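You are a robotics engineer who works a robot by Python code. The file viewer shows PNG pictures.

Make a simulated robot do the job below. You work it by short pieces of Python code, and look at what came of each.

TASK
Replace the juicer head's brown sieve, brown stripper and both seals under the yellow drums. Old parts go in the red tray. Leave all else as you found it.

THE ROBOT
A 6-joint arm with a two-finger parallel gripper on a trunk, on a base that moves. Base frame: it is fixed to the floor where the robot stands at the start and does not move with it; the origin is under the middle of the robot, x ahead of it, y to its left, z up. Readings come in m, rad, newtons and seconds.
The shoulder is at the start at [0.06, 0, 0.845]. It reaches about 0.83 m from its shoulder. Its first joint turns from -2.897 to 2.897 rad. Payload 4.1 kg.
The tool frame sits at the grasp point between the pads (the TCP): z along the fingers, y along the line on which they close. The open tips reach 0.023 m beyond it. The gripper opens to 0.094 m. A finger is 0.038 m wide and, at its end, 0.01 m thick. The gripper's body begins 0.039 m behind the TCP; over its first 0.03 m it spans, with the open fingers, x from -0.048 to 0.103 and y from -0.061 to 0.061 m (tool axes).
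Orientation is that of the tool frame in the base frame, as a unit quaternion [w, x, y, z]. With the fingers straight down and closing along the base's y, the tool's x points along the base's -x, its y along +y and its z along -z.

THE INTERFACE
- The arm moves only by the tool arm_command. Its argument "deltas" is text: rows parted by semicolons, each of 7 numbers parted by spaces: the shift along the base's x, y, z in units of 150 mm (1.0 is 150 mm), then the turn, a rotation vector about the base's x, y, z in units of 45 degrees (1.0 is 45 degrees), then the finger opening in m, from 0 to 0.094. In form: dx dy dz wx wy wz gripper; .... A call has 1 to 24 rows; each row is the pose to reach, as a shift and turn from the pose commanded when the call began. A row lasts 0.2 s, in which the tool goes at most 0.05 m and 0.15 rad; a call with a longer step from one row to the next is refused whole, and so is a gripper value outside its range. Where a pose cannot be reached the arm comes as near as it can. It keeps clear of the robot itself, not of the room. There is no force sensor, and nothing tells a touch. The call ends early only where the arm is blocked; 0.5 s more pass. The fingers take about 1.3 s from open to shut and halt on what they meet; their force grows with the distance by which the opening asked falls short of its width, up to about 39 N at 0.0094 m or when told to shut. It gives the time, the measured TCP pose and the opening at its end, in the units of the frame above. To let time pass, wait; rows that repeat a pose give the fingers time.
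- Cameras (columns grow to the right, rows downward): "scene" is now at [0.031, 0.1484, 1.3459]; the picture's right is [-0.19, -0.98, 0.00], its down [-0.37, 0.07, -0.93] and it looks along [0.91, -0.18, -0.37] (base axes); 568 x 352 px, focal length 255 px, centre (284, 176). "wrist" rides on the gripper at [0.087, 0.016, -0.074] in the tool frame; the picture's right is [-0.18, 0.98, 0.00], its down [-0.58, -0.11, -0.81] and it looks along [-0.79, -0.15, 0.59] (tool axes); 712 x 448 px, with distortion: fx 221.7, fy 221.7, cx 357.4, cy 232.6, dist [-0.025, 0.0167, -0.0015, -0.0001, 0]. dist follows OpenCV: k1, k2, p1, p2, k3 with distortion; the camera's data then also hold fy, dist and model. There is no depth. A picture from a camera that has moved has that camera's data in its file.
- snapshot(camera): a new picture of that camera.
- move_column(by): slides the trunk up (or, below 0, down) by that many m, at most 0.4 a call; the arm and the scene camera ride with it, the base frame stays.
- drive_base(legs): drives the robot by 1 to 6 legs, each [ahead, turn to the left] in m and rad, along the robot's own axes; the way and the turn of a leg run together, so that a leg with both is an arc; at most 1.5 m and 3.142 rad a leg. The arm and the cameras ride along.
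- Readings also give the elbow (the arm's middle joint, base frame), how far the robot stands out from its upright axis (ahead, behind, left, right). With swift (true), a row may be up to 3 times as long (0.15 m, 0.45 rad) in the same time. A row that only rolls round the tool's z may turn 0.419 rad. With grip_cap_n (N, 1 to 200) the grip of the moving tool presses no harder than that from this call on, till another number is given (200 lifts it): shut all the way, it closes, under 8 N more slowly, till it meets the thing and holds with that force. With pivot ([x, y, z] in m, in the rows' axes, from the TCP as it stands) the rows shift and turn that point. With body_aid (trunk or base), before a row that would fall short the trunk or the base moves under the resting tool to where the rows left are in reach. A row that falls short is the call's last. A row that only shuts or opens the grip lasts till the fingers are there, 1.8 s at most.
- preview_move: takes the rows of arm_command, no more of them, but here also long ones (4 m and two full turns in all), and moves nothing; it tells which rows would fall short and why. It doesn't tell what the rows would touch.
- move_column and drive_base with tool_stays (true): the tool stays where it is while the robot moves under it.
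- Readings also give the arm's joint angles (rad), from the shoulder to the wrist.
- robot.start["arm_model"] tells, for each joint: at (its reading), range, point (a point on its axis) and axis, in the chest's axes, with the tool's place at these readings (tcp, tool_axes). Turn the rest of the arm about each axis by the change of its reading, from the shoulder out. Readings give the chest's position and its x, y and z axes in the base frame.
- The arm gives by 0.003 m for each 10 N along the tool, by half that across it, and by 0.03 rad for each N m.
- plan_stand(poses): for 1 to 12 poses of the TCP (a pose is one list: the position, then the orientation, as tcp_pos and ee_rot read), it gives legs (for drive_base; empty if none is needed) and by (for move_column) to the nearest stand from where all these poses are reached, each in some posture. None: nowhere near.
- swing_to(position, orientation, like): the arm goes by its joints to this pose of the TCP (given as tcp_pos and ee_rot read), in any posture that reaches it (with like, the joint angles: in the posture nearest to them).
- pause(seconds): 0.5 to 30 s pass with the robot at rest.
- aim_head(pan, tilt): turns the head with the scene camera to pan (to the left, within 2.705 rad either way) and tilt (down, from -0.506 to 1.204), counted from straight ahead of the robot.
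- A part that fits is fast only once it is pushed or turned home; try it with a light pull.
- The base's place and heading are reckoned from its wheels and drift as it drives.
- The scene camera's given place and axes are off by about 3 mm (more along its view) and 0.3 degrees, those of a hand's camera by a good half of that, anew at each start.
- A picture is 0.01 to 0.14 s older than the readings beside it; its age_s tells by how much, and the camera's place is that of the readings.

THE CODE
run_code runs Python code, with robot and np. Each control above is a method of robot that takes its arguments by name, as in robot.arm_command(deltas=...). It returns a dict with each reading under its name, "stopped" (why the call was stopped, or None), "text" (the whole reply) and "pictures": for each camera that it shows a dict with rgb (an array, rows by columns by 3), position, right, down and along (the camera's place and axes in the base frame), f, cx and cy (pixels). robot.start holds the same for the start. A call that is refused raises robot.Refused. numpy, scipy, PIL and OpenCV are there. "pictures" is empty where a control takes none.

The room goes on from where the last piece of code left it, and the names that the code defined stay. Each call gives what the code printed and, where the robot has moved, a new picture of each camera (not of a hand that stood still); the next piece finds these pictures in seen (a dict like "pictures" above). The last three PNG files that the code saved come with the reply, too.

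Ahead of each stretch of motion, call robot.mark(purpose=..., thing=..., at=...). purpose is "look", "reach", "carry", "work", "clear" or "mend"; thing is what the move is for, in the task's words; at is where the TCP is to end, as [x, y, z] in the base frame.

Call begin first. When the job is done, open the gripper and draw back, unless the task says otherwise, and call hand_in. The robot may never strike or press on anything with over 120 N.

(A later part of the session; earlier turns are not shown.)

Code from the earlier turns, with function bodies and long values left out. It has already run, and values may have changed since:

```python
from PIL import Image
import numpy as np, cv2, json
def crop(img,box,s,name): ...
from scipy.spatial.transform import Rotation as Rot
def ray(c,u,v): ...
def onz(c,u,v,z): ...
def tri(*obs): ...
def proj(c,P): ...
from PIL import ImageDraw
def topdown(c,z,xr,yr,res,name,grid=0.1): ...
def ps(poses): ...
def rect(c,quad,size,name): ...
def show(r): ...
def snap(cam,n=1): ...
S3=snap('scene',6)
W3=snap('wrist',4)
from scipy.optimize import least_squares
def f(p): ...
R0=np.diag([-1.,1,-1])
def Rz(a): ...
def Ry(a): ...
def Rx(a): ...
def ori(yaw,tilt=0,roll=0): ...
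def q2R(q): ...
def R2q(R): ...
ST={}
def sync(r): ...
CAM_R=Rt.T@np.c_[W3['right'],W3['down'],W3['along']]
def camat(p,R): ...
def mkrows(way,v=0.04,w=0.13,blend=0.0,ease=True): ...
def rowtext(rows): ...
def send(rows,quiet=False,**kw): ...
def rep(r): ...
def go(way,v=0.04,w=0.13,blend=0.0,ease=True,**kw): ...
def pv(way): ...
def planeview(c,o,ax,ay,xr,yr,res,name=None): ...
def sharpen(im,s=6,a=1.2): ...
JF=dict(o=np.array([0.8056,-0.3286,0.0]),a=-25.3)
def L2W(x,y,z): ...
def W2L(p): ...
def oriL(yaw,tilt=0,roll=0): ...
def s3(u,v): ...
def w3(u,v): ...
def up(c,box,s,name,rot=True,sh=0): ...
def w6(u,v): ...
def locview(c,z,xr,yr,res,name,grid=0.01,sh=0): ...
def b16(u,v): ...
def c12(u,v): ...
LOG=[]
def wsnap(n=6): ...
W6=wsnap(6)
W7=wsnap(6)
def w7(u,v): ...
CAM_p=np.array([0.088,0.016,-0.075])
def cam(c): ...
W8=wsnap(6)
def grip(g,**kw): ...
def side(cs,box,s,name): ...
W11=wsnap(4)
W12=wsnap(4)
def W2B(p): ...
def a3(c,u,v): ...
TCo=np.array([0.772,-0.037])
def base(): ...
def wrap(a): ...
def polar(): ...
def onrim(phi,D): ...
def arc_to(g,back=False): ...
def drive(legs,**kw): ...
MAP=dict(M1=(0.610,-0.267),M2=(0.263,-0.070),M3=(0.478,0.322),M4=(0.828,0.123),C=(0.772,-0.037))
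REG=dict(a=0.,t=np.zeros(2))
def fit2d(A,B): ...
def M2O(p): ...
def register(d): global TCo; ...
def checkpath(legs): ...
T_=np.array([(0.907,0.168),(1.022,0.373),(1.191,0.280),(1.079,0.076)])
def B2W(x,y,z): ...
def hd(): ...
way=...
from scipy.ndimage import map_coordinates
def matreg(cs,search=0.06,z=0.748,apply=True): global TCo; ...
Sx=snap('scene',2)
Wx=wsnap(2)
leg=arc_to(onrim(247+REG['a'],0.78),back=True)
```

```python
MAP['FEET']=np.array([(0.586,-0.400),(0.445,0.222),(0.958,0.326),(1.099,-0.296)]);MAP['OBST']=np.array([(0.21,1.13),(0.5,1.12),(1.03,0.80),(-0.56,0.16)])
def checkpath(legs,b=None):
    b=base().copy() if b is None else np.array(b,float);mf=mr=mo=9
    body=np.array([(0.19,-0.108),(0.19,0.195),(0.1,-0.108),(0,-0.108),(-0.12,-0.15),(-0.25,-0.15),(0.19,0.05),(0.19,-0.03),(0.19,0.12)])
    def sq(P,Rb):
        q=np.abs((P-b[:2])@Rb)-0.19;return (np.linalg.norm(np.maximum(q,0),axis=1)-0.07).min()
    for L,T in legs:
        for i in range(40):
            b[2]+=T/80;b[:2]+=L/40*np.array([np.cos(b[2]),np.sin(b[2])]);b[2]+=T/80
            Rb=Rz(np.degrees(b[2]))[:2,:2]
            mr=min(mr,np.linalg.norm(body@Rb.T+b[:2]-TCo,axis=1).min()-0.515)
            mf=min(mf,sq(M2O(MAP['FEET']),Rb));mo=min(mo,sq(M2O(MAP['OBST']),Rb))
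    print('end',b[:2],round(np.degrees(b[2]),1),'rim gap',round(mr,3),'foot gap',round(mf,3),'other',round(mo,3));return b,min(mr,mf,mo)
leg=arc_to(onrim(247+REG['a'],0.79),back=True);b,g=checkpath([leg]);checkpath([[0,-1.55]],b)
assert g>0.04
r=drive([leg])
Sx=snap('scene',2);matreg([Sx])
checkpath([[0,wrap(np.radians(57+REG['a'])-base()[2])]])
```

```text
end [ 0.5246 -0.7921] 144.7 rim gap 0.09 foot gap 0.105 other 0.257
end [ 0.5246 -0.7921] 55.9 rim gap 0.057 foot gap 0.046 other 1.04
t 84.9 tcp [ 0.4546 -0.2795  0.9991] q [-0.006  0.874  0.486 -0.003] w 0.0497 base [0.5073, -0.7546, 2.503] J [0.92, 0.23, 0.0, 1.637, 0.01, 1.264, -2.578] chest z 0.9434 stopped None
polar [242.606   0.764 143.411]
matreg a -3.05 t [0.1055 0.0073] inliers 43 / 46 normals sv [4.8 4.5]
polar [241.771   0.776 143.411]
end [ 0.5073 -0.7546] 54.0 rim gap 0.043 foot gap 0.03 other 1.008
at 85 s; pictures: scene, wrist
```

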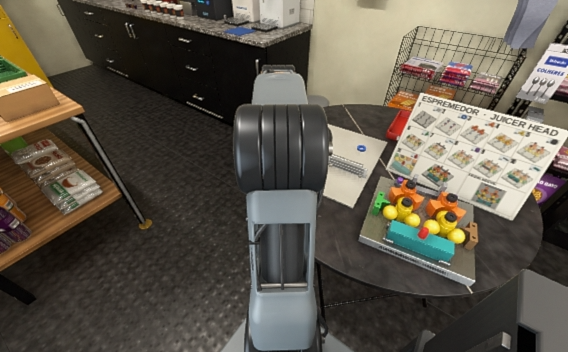

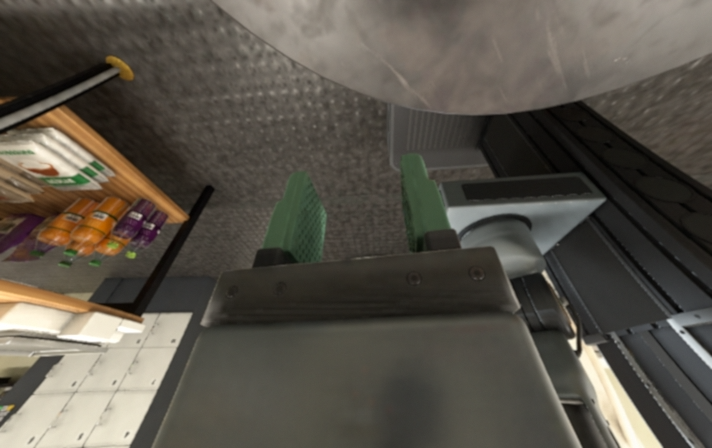

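```python
r=drive([[0,wrap(np.radians(55+REG['a'])-base()[2])]])
r=robot.aim_head(pan=-0.35,tilt=0.85);sync(r)
S13=snap('scene',4);W13=wsnap(4);matreg([S13])
JF0=dict(o=np.array([0.8056,-0.3286,0.0]),a=-25.3)
JF['o']=np.array([*M2O(JF0['o'][:2]),0]);JF['a']=JF0['a']+REG['a'];print(JF,W2L(ST['p']))
locview(S13,0.8235,(-0.17,0.17),(-0.17,0.12),0.0003,'a.png',grid=0.02)
```

```text
t 88.9 tcp [ 0.9786 -0.6503  0.9976] q [-0.006  0.975 -0.223  0.002] w 0.0497 base [0.5118, -0.7572, 1.037] J [0.922, 0.23, 0.0, 1.637, 0.01, 1.264, -2.58] chest z 0.9434 stopped None
polar [242.154   0.776  59.416]
matreg a -0.54 t [ 0.073  -0.0061] inliers 85 / 86 normals sv [6.6 6.4]
polar [244.787   0.781  59.53 ]
{'o': array([ 0.8754, -0.3423,  0.    ]), 'a': np.float64(-25.839637570086673)} [ 0.2264 -0.2327  0.9996]
at 90 s; pictures: scene, wrist, a.png
```

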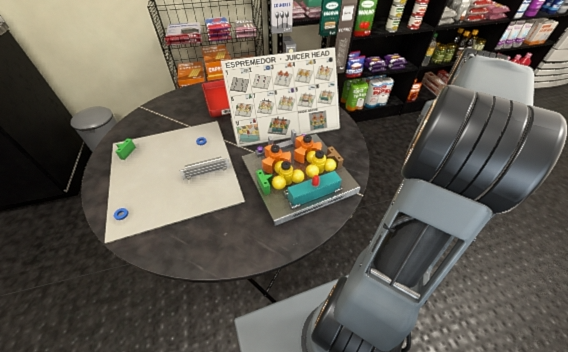

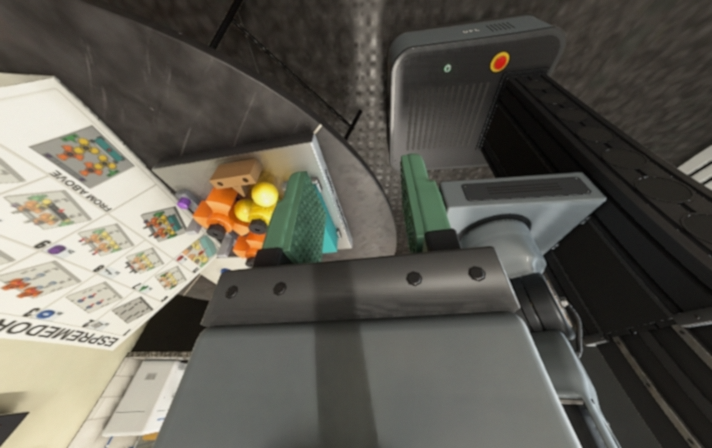

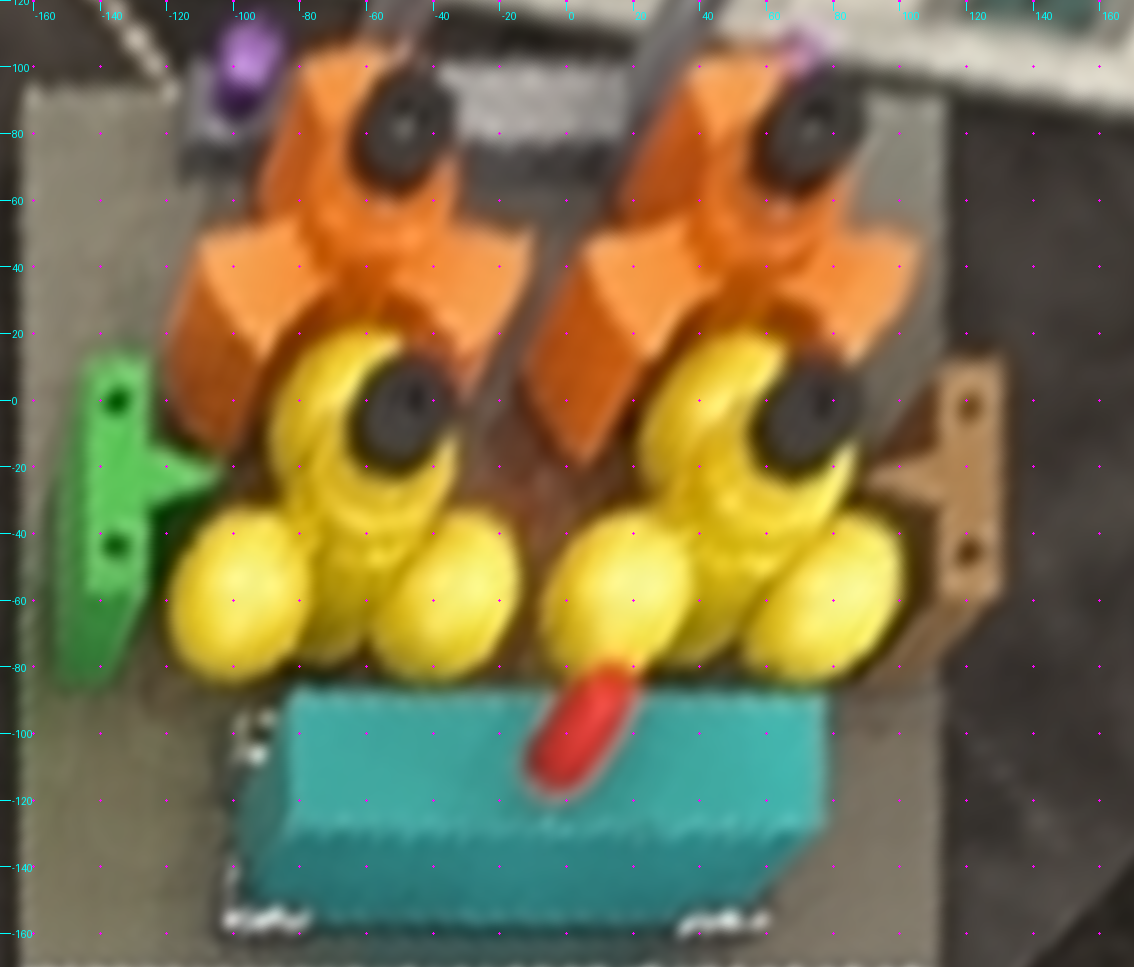

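```python
robot.mark(purpose="reach", thing="black knob of the right yellow drum", at=list(L2W(0.056,-0.026,0.865)))
r=go([(L2W(0.07,-0.04,0.975),oriL(180),0.045),(L2W(0.056,-0.026,0.93),oriL(180),0.045)],blend=0.03)
W14=wsnap(6)
up(W14,(200,0,520,270),4,'a.png')
locview(cam(W14),0.853,(0.02,0.09),(-0.06,0.01),0.0001,'b.png',grid=0.005)
```

```text
t 93.1 tcp [ 0.9164 -0.3903  0.9298] err mm [ 1.9 -0.2 -0.2] rot err deg [-0.11  0.03 -0.18] w 0.0456 J [0.342, 0.445, 0.0, 1.546, 0.0, 1.152, -1.991] chest z 0.9434
at 93 s; pictures: scene, wrist, a.png, b.png
```

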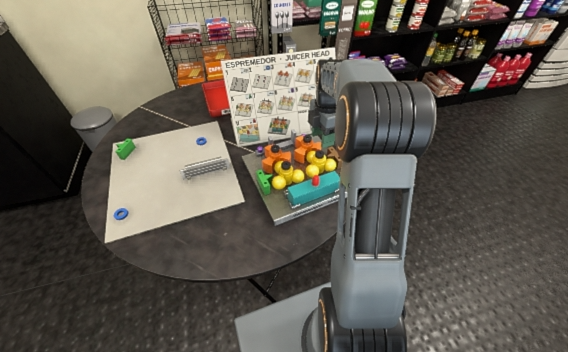

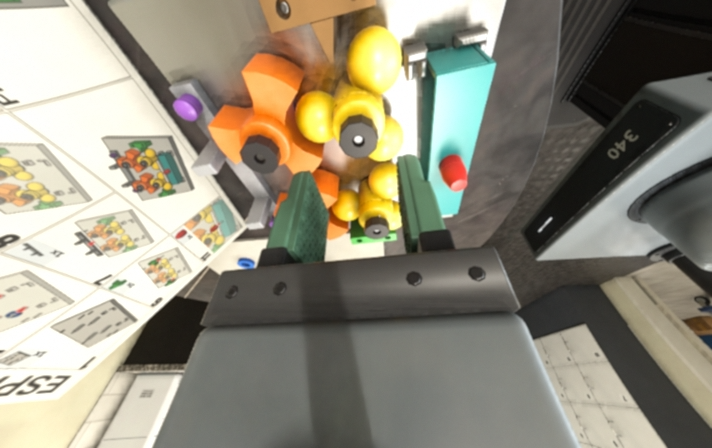

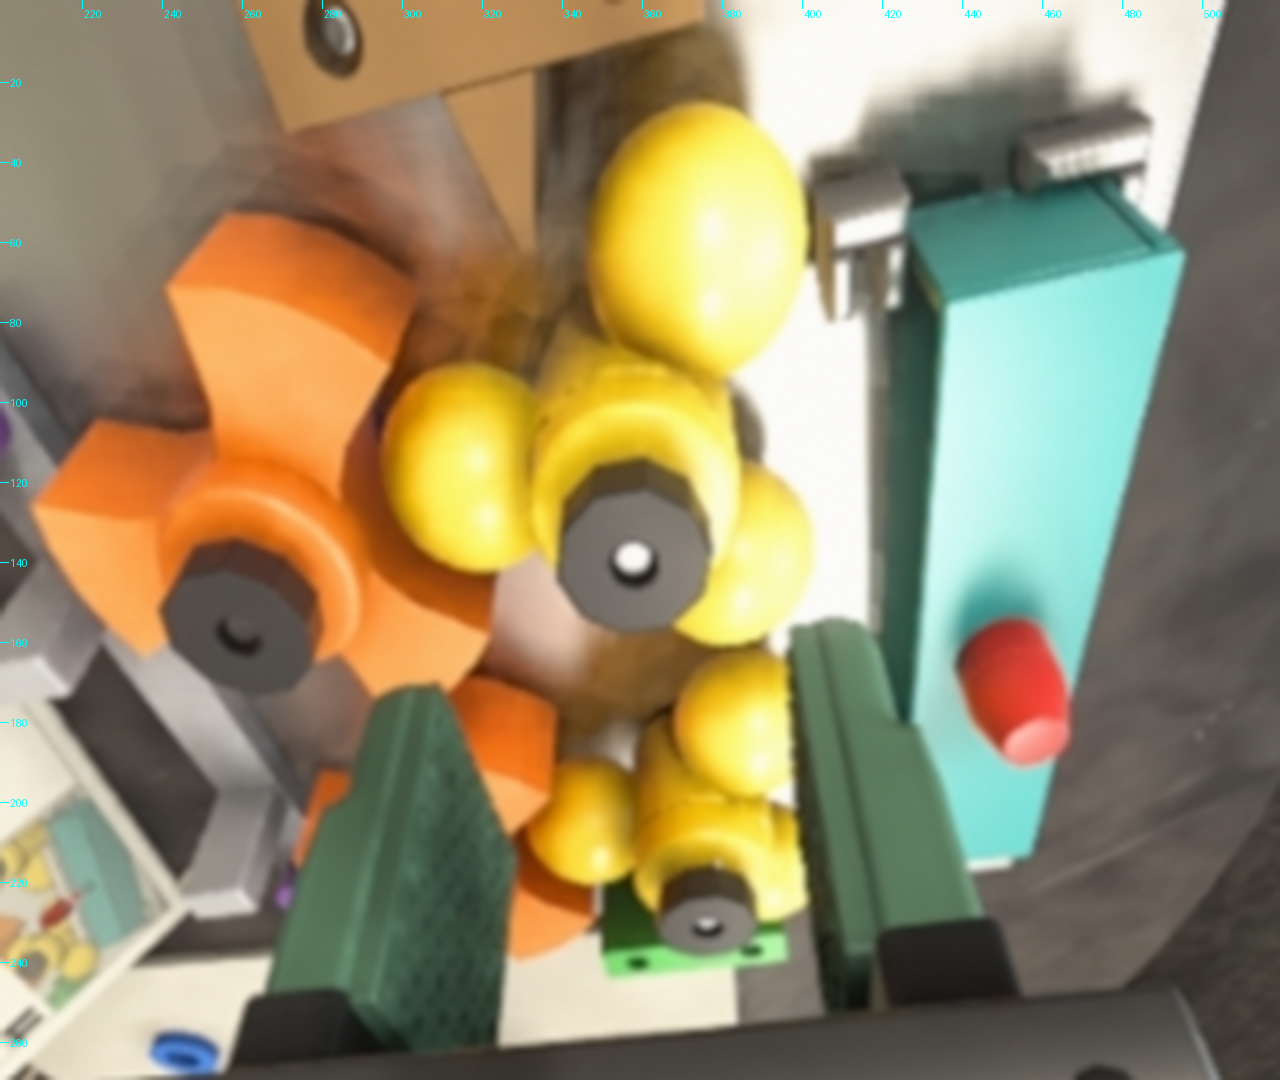

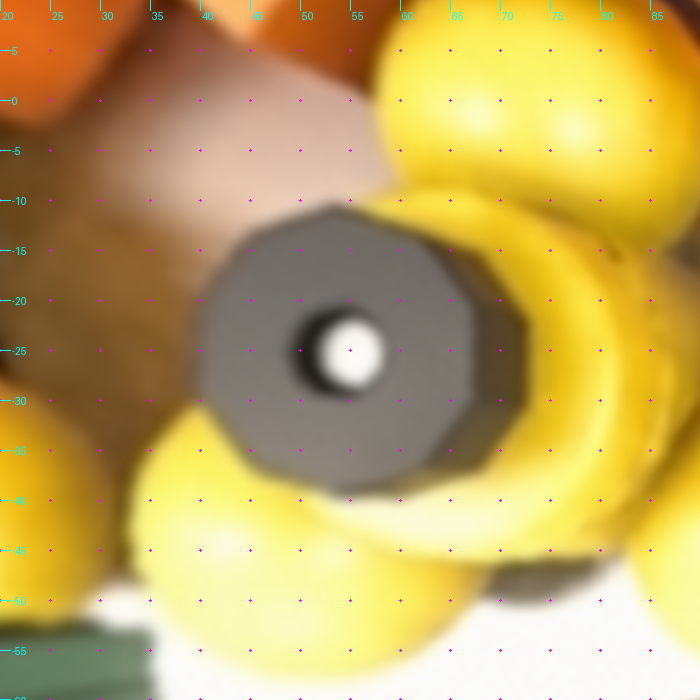

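```python
r=go([(L2W(0.054,-0.025,0.882),oriL(162),0.04)],v=0.02)
W15=wsnap(6)
locview(cam(W15),0.853,(0.02,0.09),(-0.06,0.01),0.0001,'b.png',grid=0.005)
up(W15,(200,0,520,270),4,'a.png')
```

```text
t 94.5 tcp [ 0.9133 -0.3909  0.8792] err mm [ 0.1 -2.6 -2.8] rot err deg [-0.11  0.04  0.05] w 0.0404 J [0.34, 0.499, 0.0, 1.621, 0.0, 1.025, -1.681] chest z 0.9434
at 95 s; pictures: scene, wrist, b.png, a.png
```

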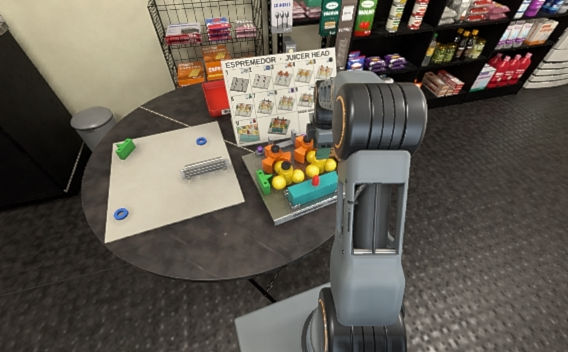

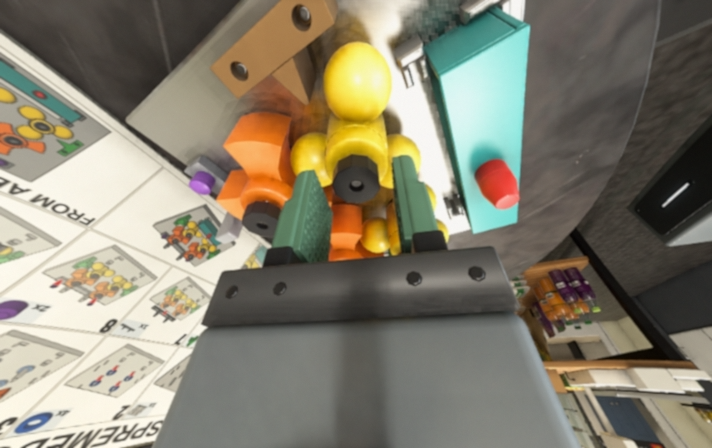

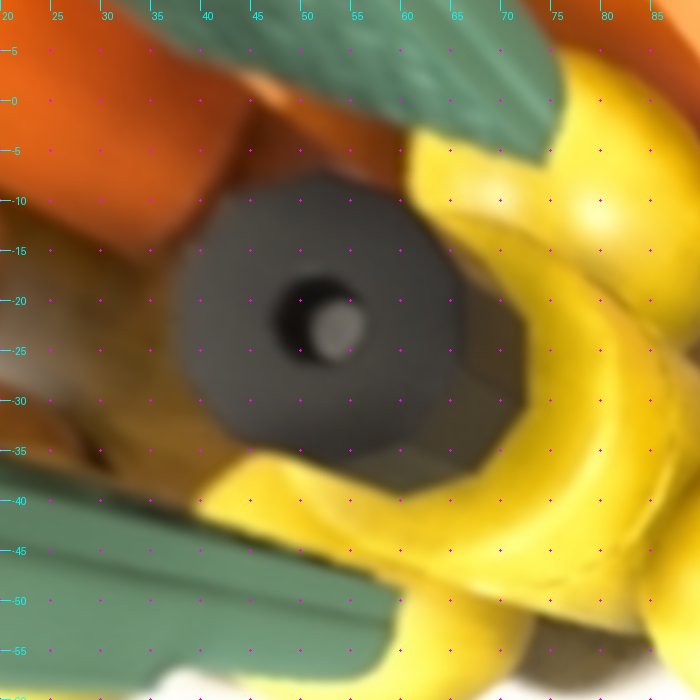

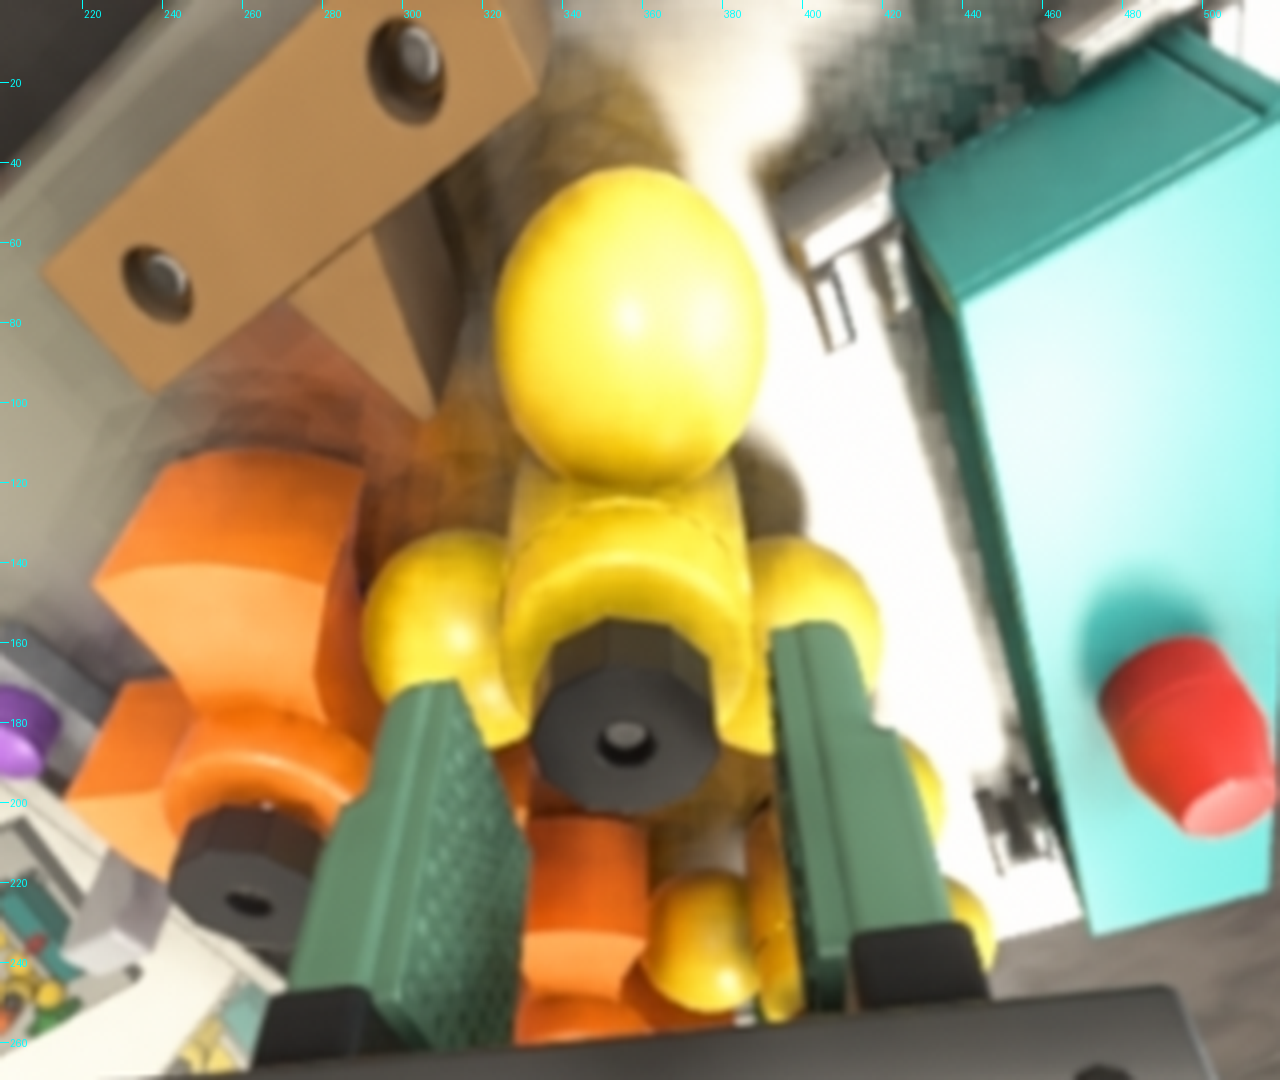

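```python
AM=robot.start['arm_model']
def FK(J,chest_p,chest_R):
    p=np.array(AM['tcp'],float);R=np.array(AM['tool_axes'],float).T
    for i in reversed(range(7)):
        ax=np.array(AM['axis'][i],float)
        if np.linalg.norm(ax)<0.5: continue
        Q=Rot.from_rotvec(ax/np.linalg.norm(ax)*(J[i]-AM['at'][i])).as_matrix();o=np.array(AM['point'][i])
        p=o+Q@(p-o);R=Q@R
    return chest_p+chest_R@p,chest_R@R
CAM_nom=np.array([0.087,0.016,-0.074])
for c in LOG:
    b=c['base'];p,R=FK(c['J'],np.array([b[0],b[1],0.9433]),Rz(np.degrees(b[2])))
    pc=c['position']-c['Rc']@CAM_nom
    print('meas',np.round((c['pm']-c['pc'])*1000,1),'fk',np.round((p-c['pc'])*1000,1),'cam',np.round((pc-c['pc'])*1000,1),'age',c['age_s'])
print(ST['r']['text'])
s=robot.snapshot(camera='wrist');print(s['text'],s['taken'],s['pictures']['wrist']['position'],W15['position'],seen['wrist']['position'])
```

```text
meas [-1.1 -1.4  0.6] fk [-0.2 -2.4  0. ] cam [ 0.1 -0.9  1.2] age 0.035
meas [-0.5 -0.4  1. ] fk [-0.6 -3.  -0.7] cam [-0.6 -1.4  1.2] age 0.037
meas [ 0.8 -1.1  0.5] fk [ 0.3 -2.6 -1.3] cam [ 0.  -1.9  1.5] age 0.056
meas [ 0.  -1.2  2.2] fk [ 0.2 -2.1  1.2] cam [-0.3 -0.1  3.6] age 0.024
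meas [ 0.1 -0.1  0. ] fk [-0.3 -2.5 -1.4] cam [-0.5 -0.8  0.8] age 0.025
meas [-0.5 -0.1  0.2] fk [ 0.1 -1.6 -1.1] cam [-0.3  1.4  0.5] age 0.043
meas [-0.4 -1.5  2.3] fk [-0.2 -2.6  0.6] cam [-0.4 -1.4  2.2] age 0.046
meas [0. 0. 0.] fk [-0.3 -1.6 -0.9] cam [0.6 1.3 2.4] age 0.026
meas [2.6 1.9 0.9] fk [ 2. -2. -1.] cam [3.2 1.4 1.3] age 0.048
meas [ 4.5 -2.2  4.6] fk [ 5.1 -5.3  4.1] cam [ 8.2 -3.3 10.4] age 0.052
meas [0. 0. 0.] fk [-2.  -4.6 -1.8] cam [-0.3 -0.2  1.3] age 0.05
meas [0. 0. 0.] fk [ 2.2 -1.8 -1.2] cam [0.6 0.8 0.5] age 0.025
meas [ 1.9 -0.2 -0.2] fk [ 2.7 -1.4 -1.8] cam [0.2 0.  0.5] age 0.029
meas [ 0.1 -2.6 -2.8] fk [ 1.7 -3.9 -3.8] cam [ 0.2 -2.  -2.4] age 0.03
time: 94.5
tcp_pos: [0.9133, -0.3909, 0.8792]
ee_rot: [0.001, 0.928, -0.373, 0.0]
gripper_width: 0.0404
joint angles: [0.34, 0.499, 0.0, 1.621, 0.0, 1.025, -1.681]
elbow: [0.6779, -0.5861, 1.2011]
joints allow a turn about the tool's z of: [4.538, -1.222]
trunk travel left (down, up): [-0.375, 0.215]
robot x, y, heading: [0.5118, -0.7572, 1.039]
stands out: [0.572, 0.255, 0.271, 0.273]
chest position: [0.5086, -0.7547, 0.9434]
chest axes: [[0.5092, 0.8607, 0.0], [-0.8607, 0.5092, 0.0], [0.0, 0.0, 1.0]]
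head pan, tilt: [-0.351, 0.852]
taken  [ 0.965  -0.4621  0.9536] [ 0.965  -0.4621  0.9536] [ 0.965  -0.4621  0.9536]
at 95 s; pictures: none, as the robot has not moved
```

```python
for c in LOG[:7]: c['JF']=dict(o=JF0['o'].copy(),a=JF0['a']);c['ses']=0
for c in (W13,W14,W15): c['JF']=dict(o=JF['o'].copy(),a=JF['a']);c['ses']=1
def meas(c):
    """best TCP pose from readings"""
    Rc=np.c_[c['right'],c['down'],c['along']]@CAM_R.T
    R=Rot.from_matrix([c['Rm'],Rot.from_matrix(Rc).as_matrix()]).mean().as_matrix()
    p=0.5*(c['pm']+c['position']-R@np.array([0.0870,0.0161,-0.0744]))
    return p,R
print([np.round(c['Rm'].T@(c['position']-c['pm'])*1000,1) for c in LOG], np.mean([c['Rm'].T@(c['position']-c['pm']) for c in LOG],0))
dr=np.mean([Rot.from_matrix((c['Rm']@CAM_R).T@np.c_[c['right'],c['down'],c['along']]).as_rotvec() for c in LOG],0);print(np.degrees(dr))
CAM_R=Rot.from_matrix(CAM_R).as_matrix()@Rot.from_rotvec(dr).as_matrix()
def cam(c):
    d=camat(*c.get('fit',meas(c)));d['rgb']=c['rgb'];return d
locview(cam(W14),0.826,(-0.02,0.15),(-0.07,0.12),0.00017,'a.png',grid=0.01)
locview(cam(W15),0.814,(0.08,0.15),(-0.07,0.04),0.0001,'b.png',grid=0.01)
```

```text
[array([ 87.7,  14.9, -74.8]), array([ 87.3,  17.2, -74.1]), array([ 86.6,  17.3, -75. ]), array([ 86.2,  15.4, -75.4]), array([ 86.8,  17. , -74.7]), array([ 86.6,  14.7, -74.2]), array([ 87.1,  16.1, -73.6]), array([ 86.4,  17.3, -76.4]), array([ 87.1,  14.6, -74.5]), array([ 86. ,  16. , -74.4]), array([ 86.6,  16.2, -75.3]), array([ 87.2,  15. , -74.5]), array([ 85.4,  16.4, -74.6]), array([ 86.6,  15.8, -74.3])] [ 0.0867  0.016  -0.0747]
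[-0.1057  0.1172  0.0008]
at 95 s; pictures: a.png, b.png
```

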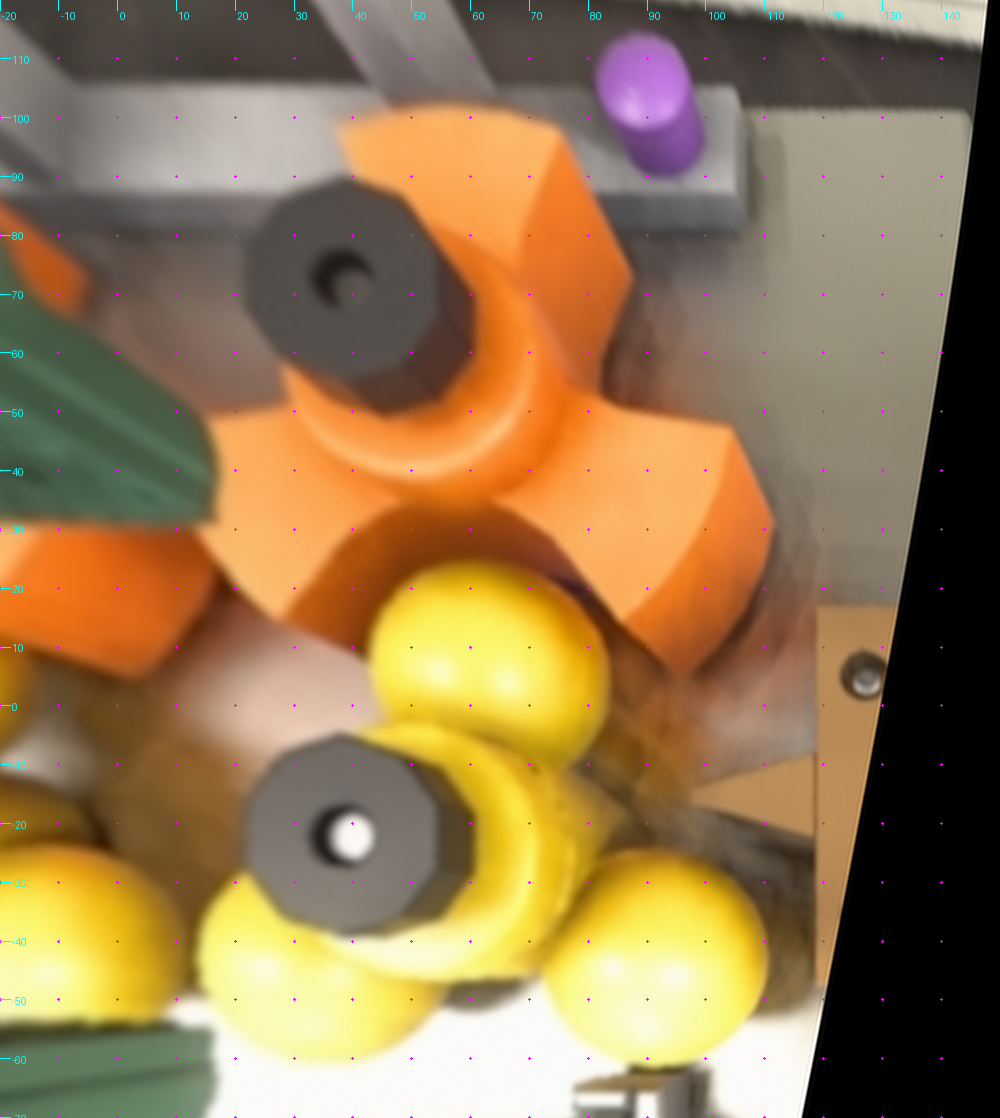

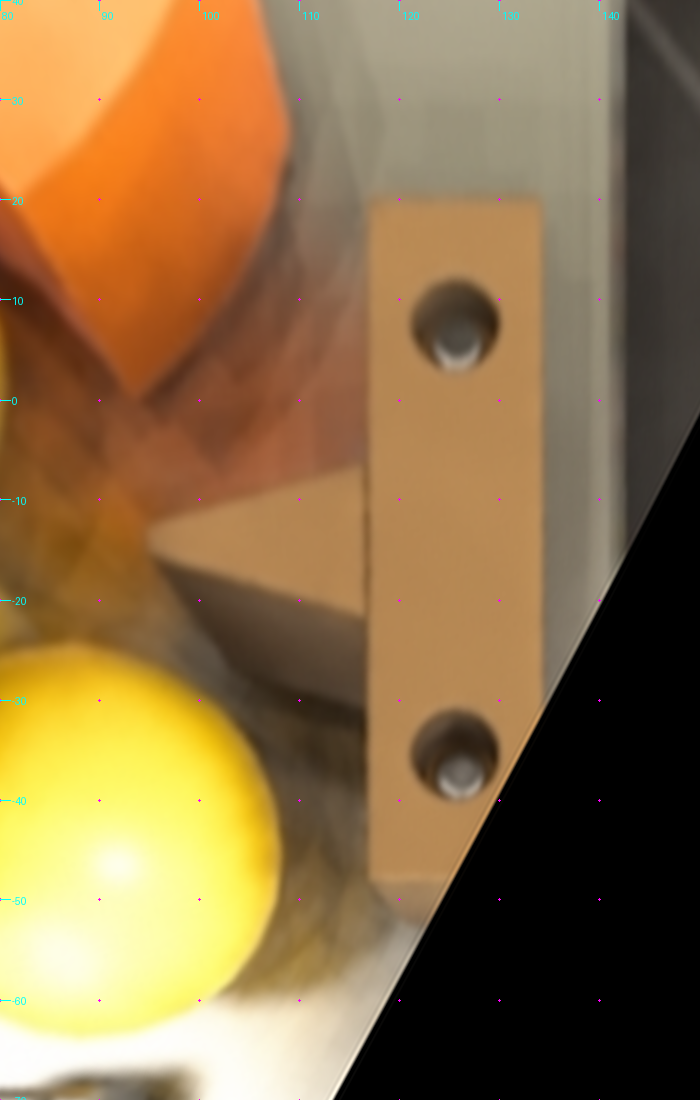

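```python
PM=dict(tx=0.079,ty0=-0.123,ty1=-0.0845,tz=0.823,dx=0.0565,oy=0.0555,yy=-0.0235,Ro=0.049,oz=0.826,kr=0.0147,kz=0.853,hr=0.0045,
        bd=0.036,bz=0.803,br=0.018,sx0=0.1185,sx1=0.136,sy0=-0.047,sy1=0.021,sz=0.814,shd=0.0215,px=0.1475,py0=-0.141,py1=0.140,pz=0.7745)
def seg(a,b,n,out,m=0.12):
    t=np.linspace(m,1-m,n)[:,None];P=np.array(a)*(1-t)+np.array(b)*t;return P,np.tile(np.array(out,float),(n,1))
def arc(c,r,a0,a1,n,sg=1):
    a=np.radians(np.linspace(a0,a1,n));N=np.c_[np.cos(a),np.sin(a),0*a];return np.array(c)+r*N,N*sg
def sph(c,r,eye,n=20):
    c=np.array(c);d=c-eye;D=np.linalg.norm(d);d/=D;u=np.cross(d,[0,1,0.]);u/=np.linalg.norm(u);v=np.cross(d,u)
    a=np.linspace(0,2*np.pi,n,endpoint=False)[:,None];N=np.cos(a)*u+np.sin(a)*v
    return c-d*r*r/D+N*r*np.sqrt(1-r*r/D/D),N
def deca(c,r):
    Ps=[];Ns=[]
    for k in range(10):
        a=np.radians(36*k);n=np.array([np.cos(a),np.sin(a),0]);t=np.array([-n[1],n[0],0])
        for s_ in (-0.12,0.12): Ps.append(np.array(c)+n*r*np.cos(np.pi/10)+t*r*s_);Ns.append(n)
    return np.array(Ps),np.array(Ns)
def model(m,eye,have):
    L=[]
    def add(cl,pn,nm): L.append((cl,pn[0],pn[1],nm))
    tx,y0,y1,z=m['tx'],m['ty0'],m['ty1'],m['tz']
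    add('teal',seg((-tx,y0,z),(tx,y0,z),14,(0,-1,0),0.04),'tf');add('teal',seg((-tx,y1,z),(tx,y1,z),14,(0,1,0),0.04),'tb')
    add('teal',seg((-tx,y0,z),(-tx,y1,z),6,(-1,0,0)),'tl');add('teal',seg((tx,y0,z),(tx,y1,z),6,(1,0,0)),'tr')
    for s_,sn in ((1,'R'),(-1,'L')):
        for a in (90,210,330): add('orange',arc((s_*m['dx'],m['oy'],m['oz']),m['Ro'],a-17,a+17,7),'o'+sn)
        add('dark',deca((s_*m['dx'],m['oy'],m['kz']),m['kr']),'ko'+sn)
        if 'k'+sn in have: add('dark',deca((s_*m['dx'],m['yy'],m['kz']),m['kr']),'ky'+sn)
        if 'd'+sn in have:
            for a in (90,210,330): add('yellow',sph((s_*m['dx']+m['bd']*np.cos(np.radians(a)),m['yy']+m['bd']*np.sin(np.radians(a)),m['bz']),m['br'],eye),'b'+sn)
        cl='green' if (s_<0 or 'sN' in have) else 'brown'
        if s_<0 or 'sR' in have or 'sN' in have:
            x0,x1,a0,a1,z=s_*m['sx0'],s_*m['sx1'],m['sy0'],m['sy1'],m['sz'];ym=(a0+a1)/2
            add(cl,seg((x1,a0,z),(x1,a1,z),8,(s_,0,0),0.06),'s'+sn);add(cl,seg((x0,a0,z),(x0,ym-0.009,z),4,(-s_,0,0)),'s'+sn);add(cl,seg((x0,ym+0.009,z),(x0,a1,z),4,(-s_,0,0)),'s'+sn)
            add(cl,seg((x0,a0,z),(x1,a0,z),4,(0,-1,0),0.2),'s'+sn);add(cl,seg((x0,a1,z),(x1,a1,z),4,(0,1,0),0.2),'s'+sn)
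            for q in (-1,1): add(cl,arc(((x0+x1)/2,ym+q*m['shd'],z),m['hr'],0,315,8,-1),'h'+sn)
    px,y0,y1,z=m['px'],m['py0'],m['py1'],m['pz']
    add('any',seg((-px,y0,z),(px,y0,z),14,(0,-1,0),0.04),'pf');add('any',seg((-px,y1,z),(px,y1,z),10,(0,1,0),0.04),'pb')
    add('any',seg((px,y0,z),(px,y1,z),12,(1,0,0),0.04),'pr');add('any',seg((-px,y0,z),(-px,y1,z),12,(-1,0,0),0.04),'pl')
    return np.vstack([l[1] for l in L]),np.vstack([l[2] for l in L]),sum([[l[0]]*len(l[1]) for l in L],[]),sum([[l[3]]*len(l[1]) for l in L],[])
def isclass(cl,c):
    R,G,B=c
    return dict(teal=G>R+20 and B>R+15,yellow=G>0.66*R and R>G*0.98 and B<0.8*G and R>110,orange=R>150 and G<0.8*R and B<0.62*R and R-B>110,green=G>R+50 and G>B+50,
      dark=max(c)<150 and max(c)-min(c)<30,brown=R>100 and 0.6*R<G<0.85*R and B<0.62*R and R-B<140,any=True,blue=B>R+40)[cl]
def handmask(g):
    m=np.zeros((448,712),np.uint8);T0=camat(np.zeros(3),np.eye(3))
    cv2.fillPoly(m,[np.int32([(218,266),(498,242),(524,305),(585,448),(148,448),(198,320)])],1)
    for s_ in (1,-1):
        for (y0,y1,z0,z1,x) in ((0,0.011,0.024,-0.04,0.02),(0,0.014,0.01,-0.04,0.02),(0,0.018,-0.02,-0.04,0.022)):
            P=np.array([(a,s_*(g/2+b),c) for a in (-x,x) for b in (y0,y1) for c in (z0,z1)])
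            cv2.fillConvexPoly(m,cv2.convexHull(np.int32(proj(T0,P))),1)
    return cv2.dilate(m,np.ones((7,7),np.uint8))
def lcam(p,R,jf,hp=None,hR=None):
    Rj=Rz(jf['a']);p=Rj.T@(p-jf['o']);R=Rj.T@R
    c={k:W3[k] for k in ('f','fy','cx','cy','dist')};M=R@(CAM_R if hR is None else hR)
    c.update(position=p+R@(CAM_p if hp is None else hp),right=M[:,0],down=M[:,1],along=M[:,2]);return c
def findedges(rgb,lc,P,N,cls,mask,search):
    uv=proj(lc,P);out=[];img=rgb.astype(float)
    view=P-lc['position'];dep=view@lc['along'];T=np.cross(N,[0,0,1.]);sp=np.abs(N[:,2])>1e-9
    T[sp]=np.cross(N[sp],view[sp]);T/=np.linalg.norm(T,axis=1)[:,None]
    tn=proj(lc,P+T*1e-4)-uv;nn=np.c_[tn[:,1],-tn[:,0]];nn/=np.linalg.norm(nn,axis=1)[:,None]
    nn*=np.sign(((proj(lc,P+N*1e-4)-uv)*nn).sum(1))[:,None]
    ts=np.arange(-search-3,search+3.01,0.25)
    for i in range(len(P)):
        if dep[i]<0.03 or abs(view[i]@lc['right']/dep[i])>1.7 or abs(view[i]@lc['down']/dep[i])>1.2: continue
        Q=uv[i]+ts[:,None]*nn[i]
        if Q.min()<1 or Q[:,0].max()>710 or Q[:,1].max()>446: continue
        if mask[Q[:,1].astype(int),Q[:,0].astype(int)].any(): continue
        tt=np.array([-nn[i,1],nn[i,0]])
        pr=np.mean([np.stack([map_coordinates(img[:,:,k],[Q[:,1]+w*tt[1],Q[:,0]+w*tt[0]],order=1) for k in range(3)],1) for w in (-0.7,0,0.7)],0)
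        gr=np.linalg.norm(pr[6:]-pr[:-6],axis=1);tg=ts[3:-3];best=None
        for j in range(9,len(gr)-9):
            if gr[j]>=gr[j-1] and gr[j]>gr[j+1] and gr[j]>(25 if cls[i]=='any' else 14) and isclass(cls[i],pr[max(j+3-9,0)]):
                sc=min(gr[j],70)*np.exp(-0.5*(tg[j]/(0.7*search))**2)
                if best is None or sc>best[0]:
                    w=gr[j-4:j+5]-gr[j]*0.6;w=np.maximum(w,0);best=(sc,(w*tg[j-4:j+5]).sum()/w.sum())
        if best: out.append((i,uv[i]+best[1]*nn[i],nn[i]))
    return np.array([o[0] for o in out],int),np.array([o[1] for o in out]),np.array([o[2] for o in out])
def overlay(c,box,s,name,extra=None):
    lc=lcam(*c.get('fit',meas(c)),c['JF']);P,N,cls,nm=model(PM,lc['position'],c['have'])
    im=Image.fromarray(c['rgb']).crop(box);im=im.resize((int(im.width*s),int(im.height*s)),Image.LANCZOS);d=ImageDraw.Draw(im)
    ok=(P-lc['position'])@lc['along']>0.03
    for u,v in proj(lc,P[ok]):
        x,y=(u-box[0]+0.5)*s,(v-box[1]+0.5)*s;d.ellipse([x-1.5,y-1.5,x+1.5,y+1.5],fill=(255,0,255))
    im.save(name)
ALL={'kR','kL','dR','dL','sR'}
for c in LOG: c.setdefault('have',set(ALL))
def bundle(cs,keys,sess,searches=(5,3,2),he=False):
    global CAM_p,CAM_R
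    M0=[meas(c) for c in cs];masks=[handmask(c['g'])|c.get('xmask',0) for c in cs]
    n=len(cs);nk=len(keys);x=np.zeros(6*n+nk+3*len(sess)+6);pm0=dict(PM);jf0={s_:[c['JF'] for c in cs if c['ses']==s_][0] for s_ in sess}
    def unpack(x):
        m=dict(pm0)
        for i,k in enumerate(keys): m[k]=pm0[k]+x[6*n+i]*1e-3
        jf={}
        for i,s_ in enumerate(sess):
            v=x[6*n+nk+3*i:][:3];jf[s_]=dict(o=jf0[s_]['o']+np.array([v[0],v[1],0])*1e-3,a=jf0[s_]['a']+v[2]*0.1)
        ps=[(M0[i][0]+x[6*i:6*i+3]*1e-3,Rot.from_rotvec(np.radians(x[6*i+3:6*i+6]*0.1)).as_matrix()@M0[i][1]) for i in range(n)]
        return m,jf,ps,CAM_p+x[-6:-3]*1e-3,CAM_R@Rot.from_rotvec(np.radians(x[-3:]*0.1)).as_matrix()
    for srch in searches:
        m,jf,ps,hp,hR=unpack(x);obs=[]
        for i,c in enumerate(cs):
            lc=lcam(*ps[i],jf.get(c['ses'],c['JF']),hp,hR);P,N,cls,nm=model(m,lc['position'],c['have']);obs.append(findedges(c['rgb'],lc,P,N,cls,masks[i],srch))
        def res(x):
            m,jf,ps,hp,hR=unpack(x);out=[]
            for i,c in enumerate(cs):
                lc=lcam(*ps[i],jf.get(c['ses'],c['JF']),hp,hR);P=model(m,lc['position'],c['have'])[0];idx,q,nn=obs[i]
                if len(idx): out.append(((proj(lc,P[idx])-q)*nn).sum(1))
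            return np.concatenate(out)
        sig=np.r_[np.tile([0.55,0.55,0.55,0.8,0.8,0.8],n),np.full(nk,3.0),np.full(3*len(sess),20.),[0.8,0.5,0.8,2,2,2] if he else np.full(6,1e-3)]
        for it in range(2):
            r0=res(x);J=np.stack([(res(x+np.eye(len(x))[k]*0.05)-r0)/0.05 if (he or k<len(x)-6) else 0*r0 for k in range(len(x))],1)
            dx=np.zeros(len(x))
            for k in range(12):
                rr=r0+J@dx;w=1/(1+(rr/(0.25*srch))**2)/0.7**2
                dx=np.linalg.solve(J.T@(J*w[:,None])+np.diag(1/sig**2),-J.T@(w*r0)-x/sig**2)
            x=x+dx
    m,jf,ps,hp,hR=unpack(x);r0=res(x);PM.update(m)
    for i,c in enumerate(cs):
        c['fit']=ps[i]
        if c['ses'] in jf: c['JF']=jf[c['ses']]
    if he: CAM_p,CAM_R=hp,hR;print('hand-eye',x[-6:],CAM_p)
    print('pts',[len(o[0]) for o in obs],'median res px %.2f'%np.median(np.abs(r0)),'pose corr',np.round(x[:6*n].reshape(n,6),1).tolist())
    return jf
import time;t0=time.time()
jf=bundle([W6,W7,W8,W11,W12,W14,W15],[k for k in PM if k not in('ty1',)],[0,1],he=True);print(time.time()-t0,jf);print({k:round(v*1000,1) for k,v in PM.items()})
overlay(W14,(180,0,520,270),4,'a.png');overlay(W6,(140,0,450,270),4,'b.png')
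```

```text
hand-eye [ 0.0274 -0.0228 -0.4202 -0.4888 -0.1761  0.3372] [ 0.088   0.016  -0.0754]
pts [327, 158, 124, 136, 180, 222, 158] median res px 0.20 pose corr [[-0.3, 0.3, 0.0, -0.1, 0.1, 0.0], [-0.3, -0.5, -0.2, -0.6, 0.1, -0.2], [-0.2, 0.7, 0.5, -0.0, 0.4, -0.7], [0.2, -0.6, 0.3, 0.0, 0.1, 1.0], [0.6, 0.2, -0.2, 0.1, -0.3, -0.0], [-0.1, 0.1, -0.7, 0.1, -0.3, 0.1], [0.1, -0.1, 0.4, 0.4, -0.1, -0.1]]
15.191502571105957 {0: {'o': array([ 0.8036, -0.3283,  0.    ]), 'a': np.float64(-25.276107149715227)}, 1: {'o': array([ 0.8718, -0.3415,  0.    ]), 'a': np.float64(-25.944015889391583)}}
{'tx': np.float64(79.1), 'ty0': np.float64(-123.7), 'ty1': -84.5, 'tz': np.float64(822.9), 'dx': np.float64(57.5), 'oy': np.float64(56.5), 'yy': np.float64(-23.7), 'Ro': np.float64(49.7), 'oz': np.float64(821.9), 'kr': np.float64(14.8), 'kz': np.float64(853.0), 'hr': np.float64(4.4), 'bd': np.float64(35.8), 'bz': np.float64(803.7), 'br': np.float64(20.7), 'sx0': np.float64(120.2), 'sx1': np.float64(137.8), 'sy0': np.float64(-46.8), 'sy1': np.float64(22.6), 'sz': np.float64(812.9), 'shd': np.float64(21.7), 'px': np.float64(148.5), 'py0': np.float64(-141.1), 'py1': np.float64(144.6), 'pz': np.float64(773.1)}
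at 95 s; pictures: a.png, b.png
```

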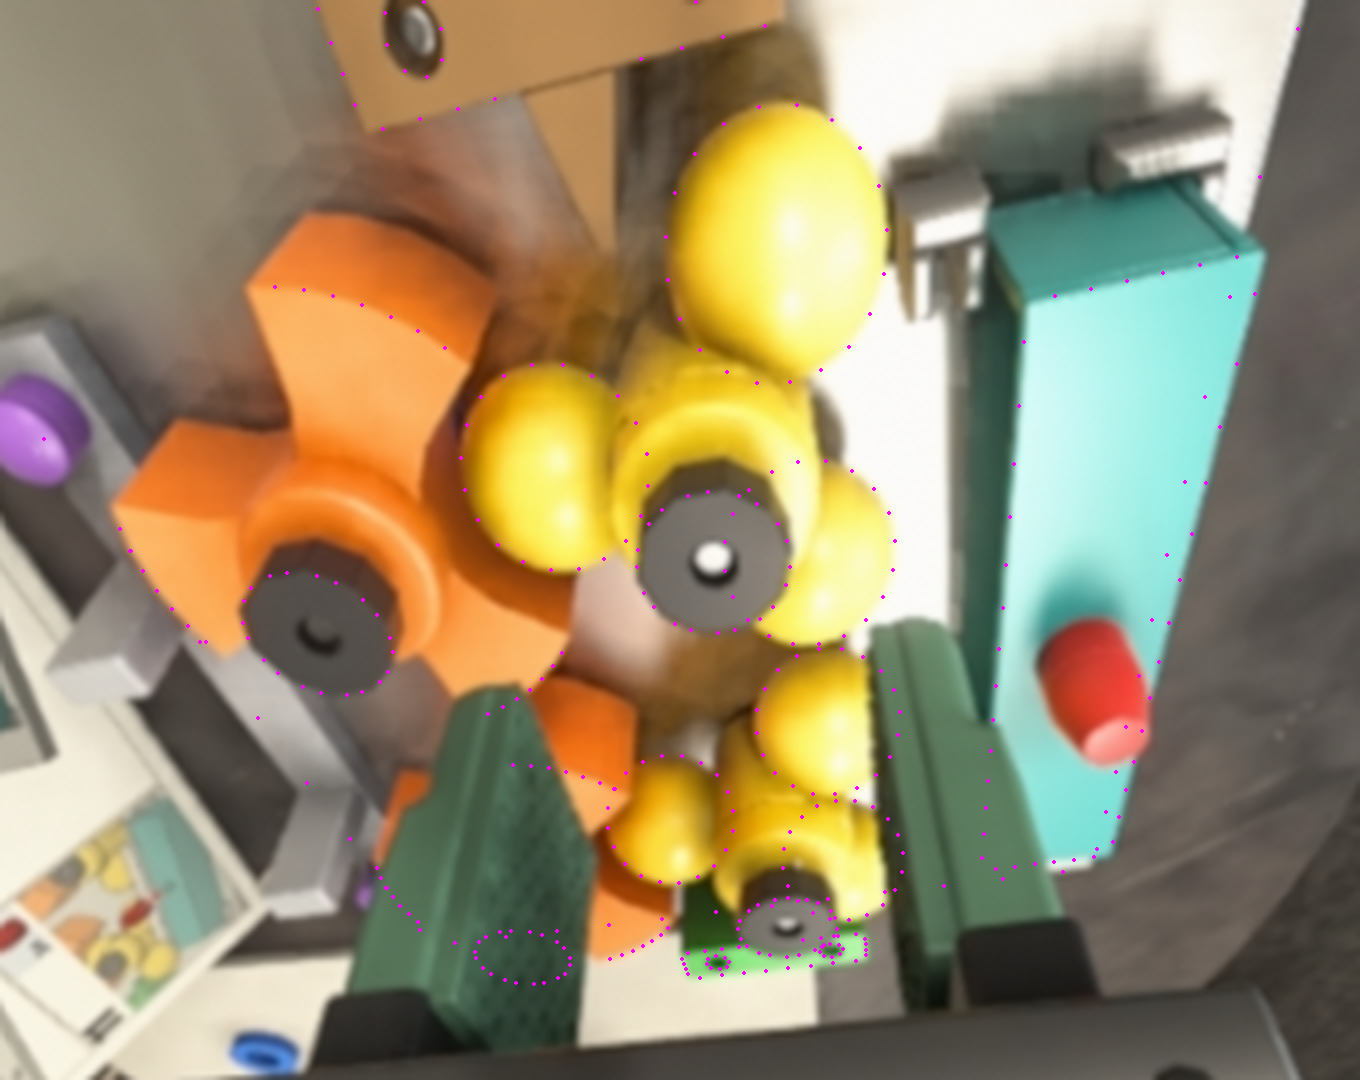

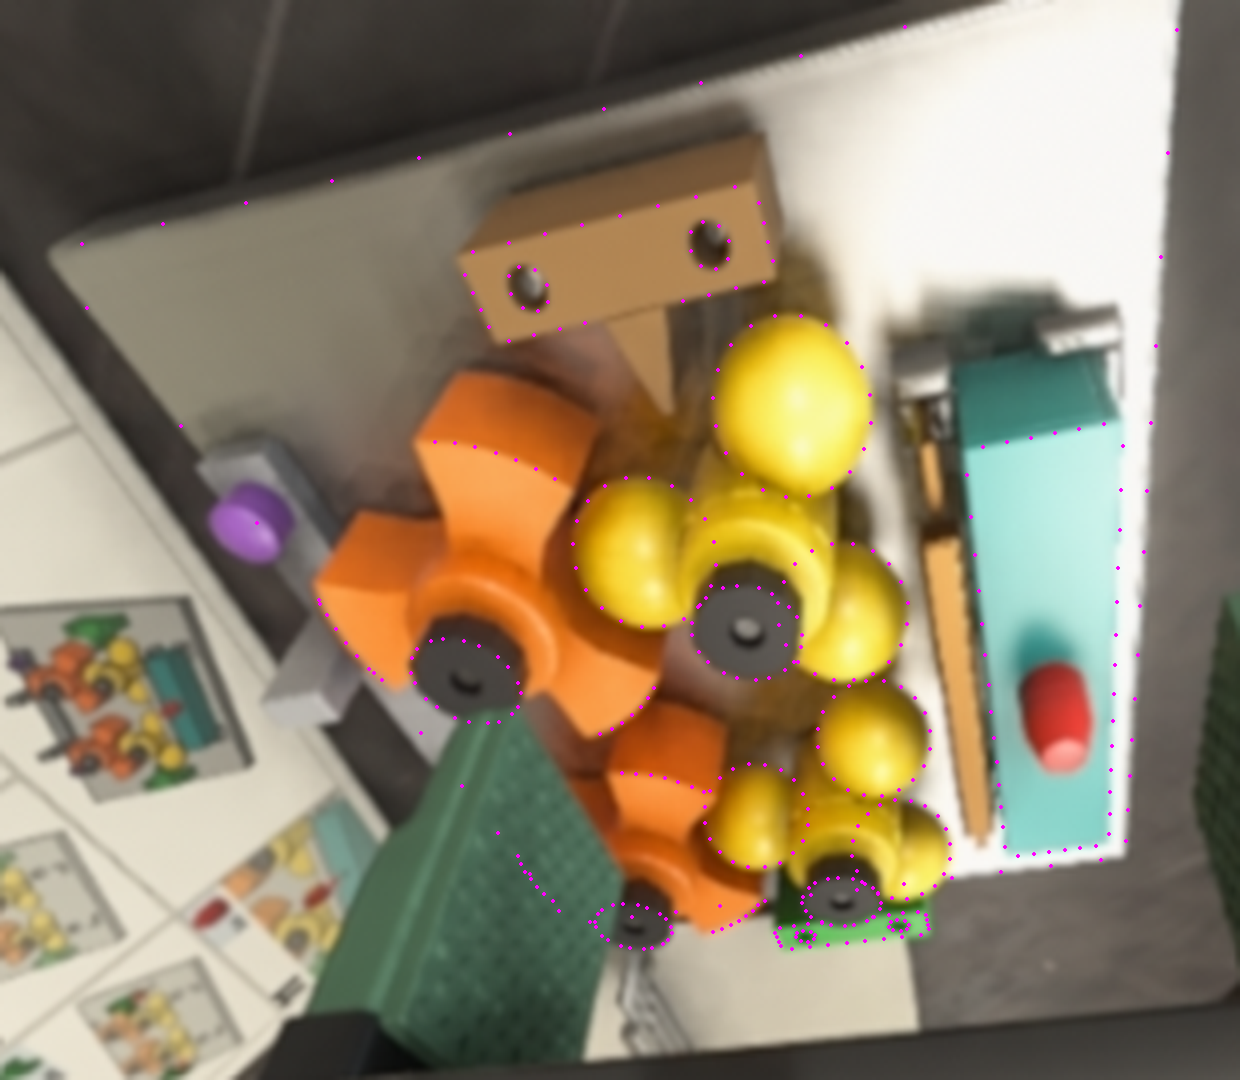

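```python
JF.update(jf[1]);SES=1;HAVE=set(ALL)
import inspect
def mkrows(way,v=0.04,w=0.13,blend=0.0,ease=True):
    pts=[(ST['p'],ST['R'],ST['g'])]
    for p,R,g in way:
        pts.append((np.array(p,float) if p is not None else pts[-1][0],R if R is not None else pts[-1][1],g if g is not None else pts[-1][2]))
    dense=[]
    for (p0,Ra,g0),(p1,Rb,g1) in zip(pts[:-1],pts[1:]):
        rv=Rot.from_matrix(Rb@Ra.T).as_rotvec()
        n=max(np.linalg.norm(p1-p0)/v,np.linalg.norm(rv)/w,1e-3);m=max(20,int(np.ceil(n*40)))
        for i in range(m):
            t=i/m;dense.append((p0+(p1-p0)*t,Rot.from_rotvec(rv*t).as_matrix()@Ra,g0+(g1-g0)*t,n/m))
    dense.append((pts[-1][0],pts[-1][1],pts[-1][2],0))
    P=np.array([d[0] for d in dense]);s=np.r_[0,np.cumsum([d[3] for d in dense[:-1]])]
    if blend>0:
        Q=P.copy();hw=blend/v
        for i in range(len(P)):
            h=min(hw,s[i],s[-1]-s[i])
            if h>1e-6:
                ss=np.linspace(s[i]-h,s[i]+h,15);Q[i]=[np.interp(ss,s,P[:,k]).mean() for k in range(3)]
        P=Q
    L=s[-1]
    if ease and L>0.8:
        head,tail=[0.45],([0.7,0.35,0.12] if v>0.008 else [0.5])
        n=max(0,int(np.ceil(L-sum(head)-sum(tail))));wt=np.array(head+[1.]*n+tail)
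    else: wt=np.ones(max(1,int(np.ceil(L-1e-6))))
    out=[]
    for x in np.cumsum(wt)/wt.sum()*L:
        i=min(np.searchsorted(s,x-1e-9),len(s)-1)
        out.append((np.array([np.interp(x,s,P[:,k]) for k in range(3)]),dense[i][1],dense[i][2]))
    out[-1]=pts[-1]
    return out
def look(n=5,newses=False,xmask=None):
    c=wsnap(n);c['JF']=dict(JF);c['ses']=SES;c['have']=set(HAVE)
    if xmask is not None: c['xmask']=xmask
    if newses:
        JF.update(bundle([c],[],[SES],searches=(12,7,4,2))[SES])
    else: bundle([c],[],[],searches=(4,2))
    p,R=c['fit'];Rl=Rz(JF['a']).T@R@R0.T;e=Rot.from_matrix(Rl).as_euler('ZYX',degrees=True)
    c['L']=W2L(p);c['E']=e
    print('  TCP local mm',np.round(c['L']*1000,1),'cmd',np.round(W2L(ST['p'])*1000,1),'yaw/-tilt/roll',np.round(e,2),'w',c['g']);return c
KY=np.array([PM['dx'],PM['yy']])
r=go([(L2W(*KY,0.866),oriL(162),0.04)],v=0.005)
c=look()
```

```text
t 95.8 tcp [ 0.9129 -0.3904  0.8643] err mm [-0.3 -2.4 -1.7] rot err deg [-0.11  0.04 -0.36] w 0.0404 J [0.337, 0.52, 0.0, 1.635, 0.0, 0.988, -1.67] chest z 0.9434
pts [139] median res px 0.23 pose corr [[-0.4, 0.9, 0.1, 0.3, 0.1, -0.5]]
  TCP local mm [ 57.6 -25.3 864.9] cmd [ 57.5 -23.7 866. ] yaw/-tilt/roll [161.67   0.     0.07] w 0.0404
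at 96 s; pictures: scene, wrist
```

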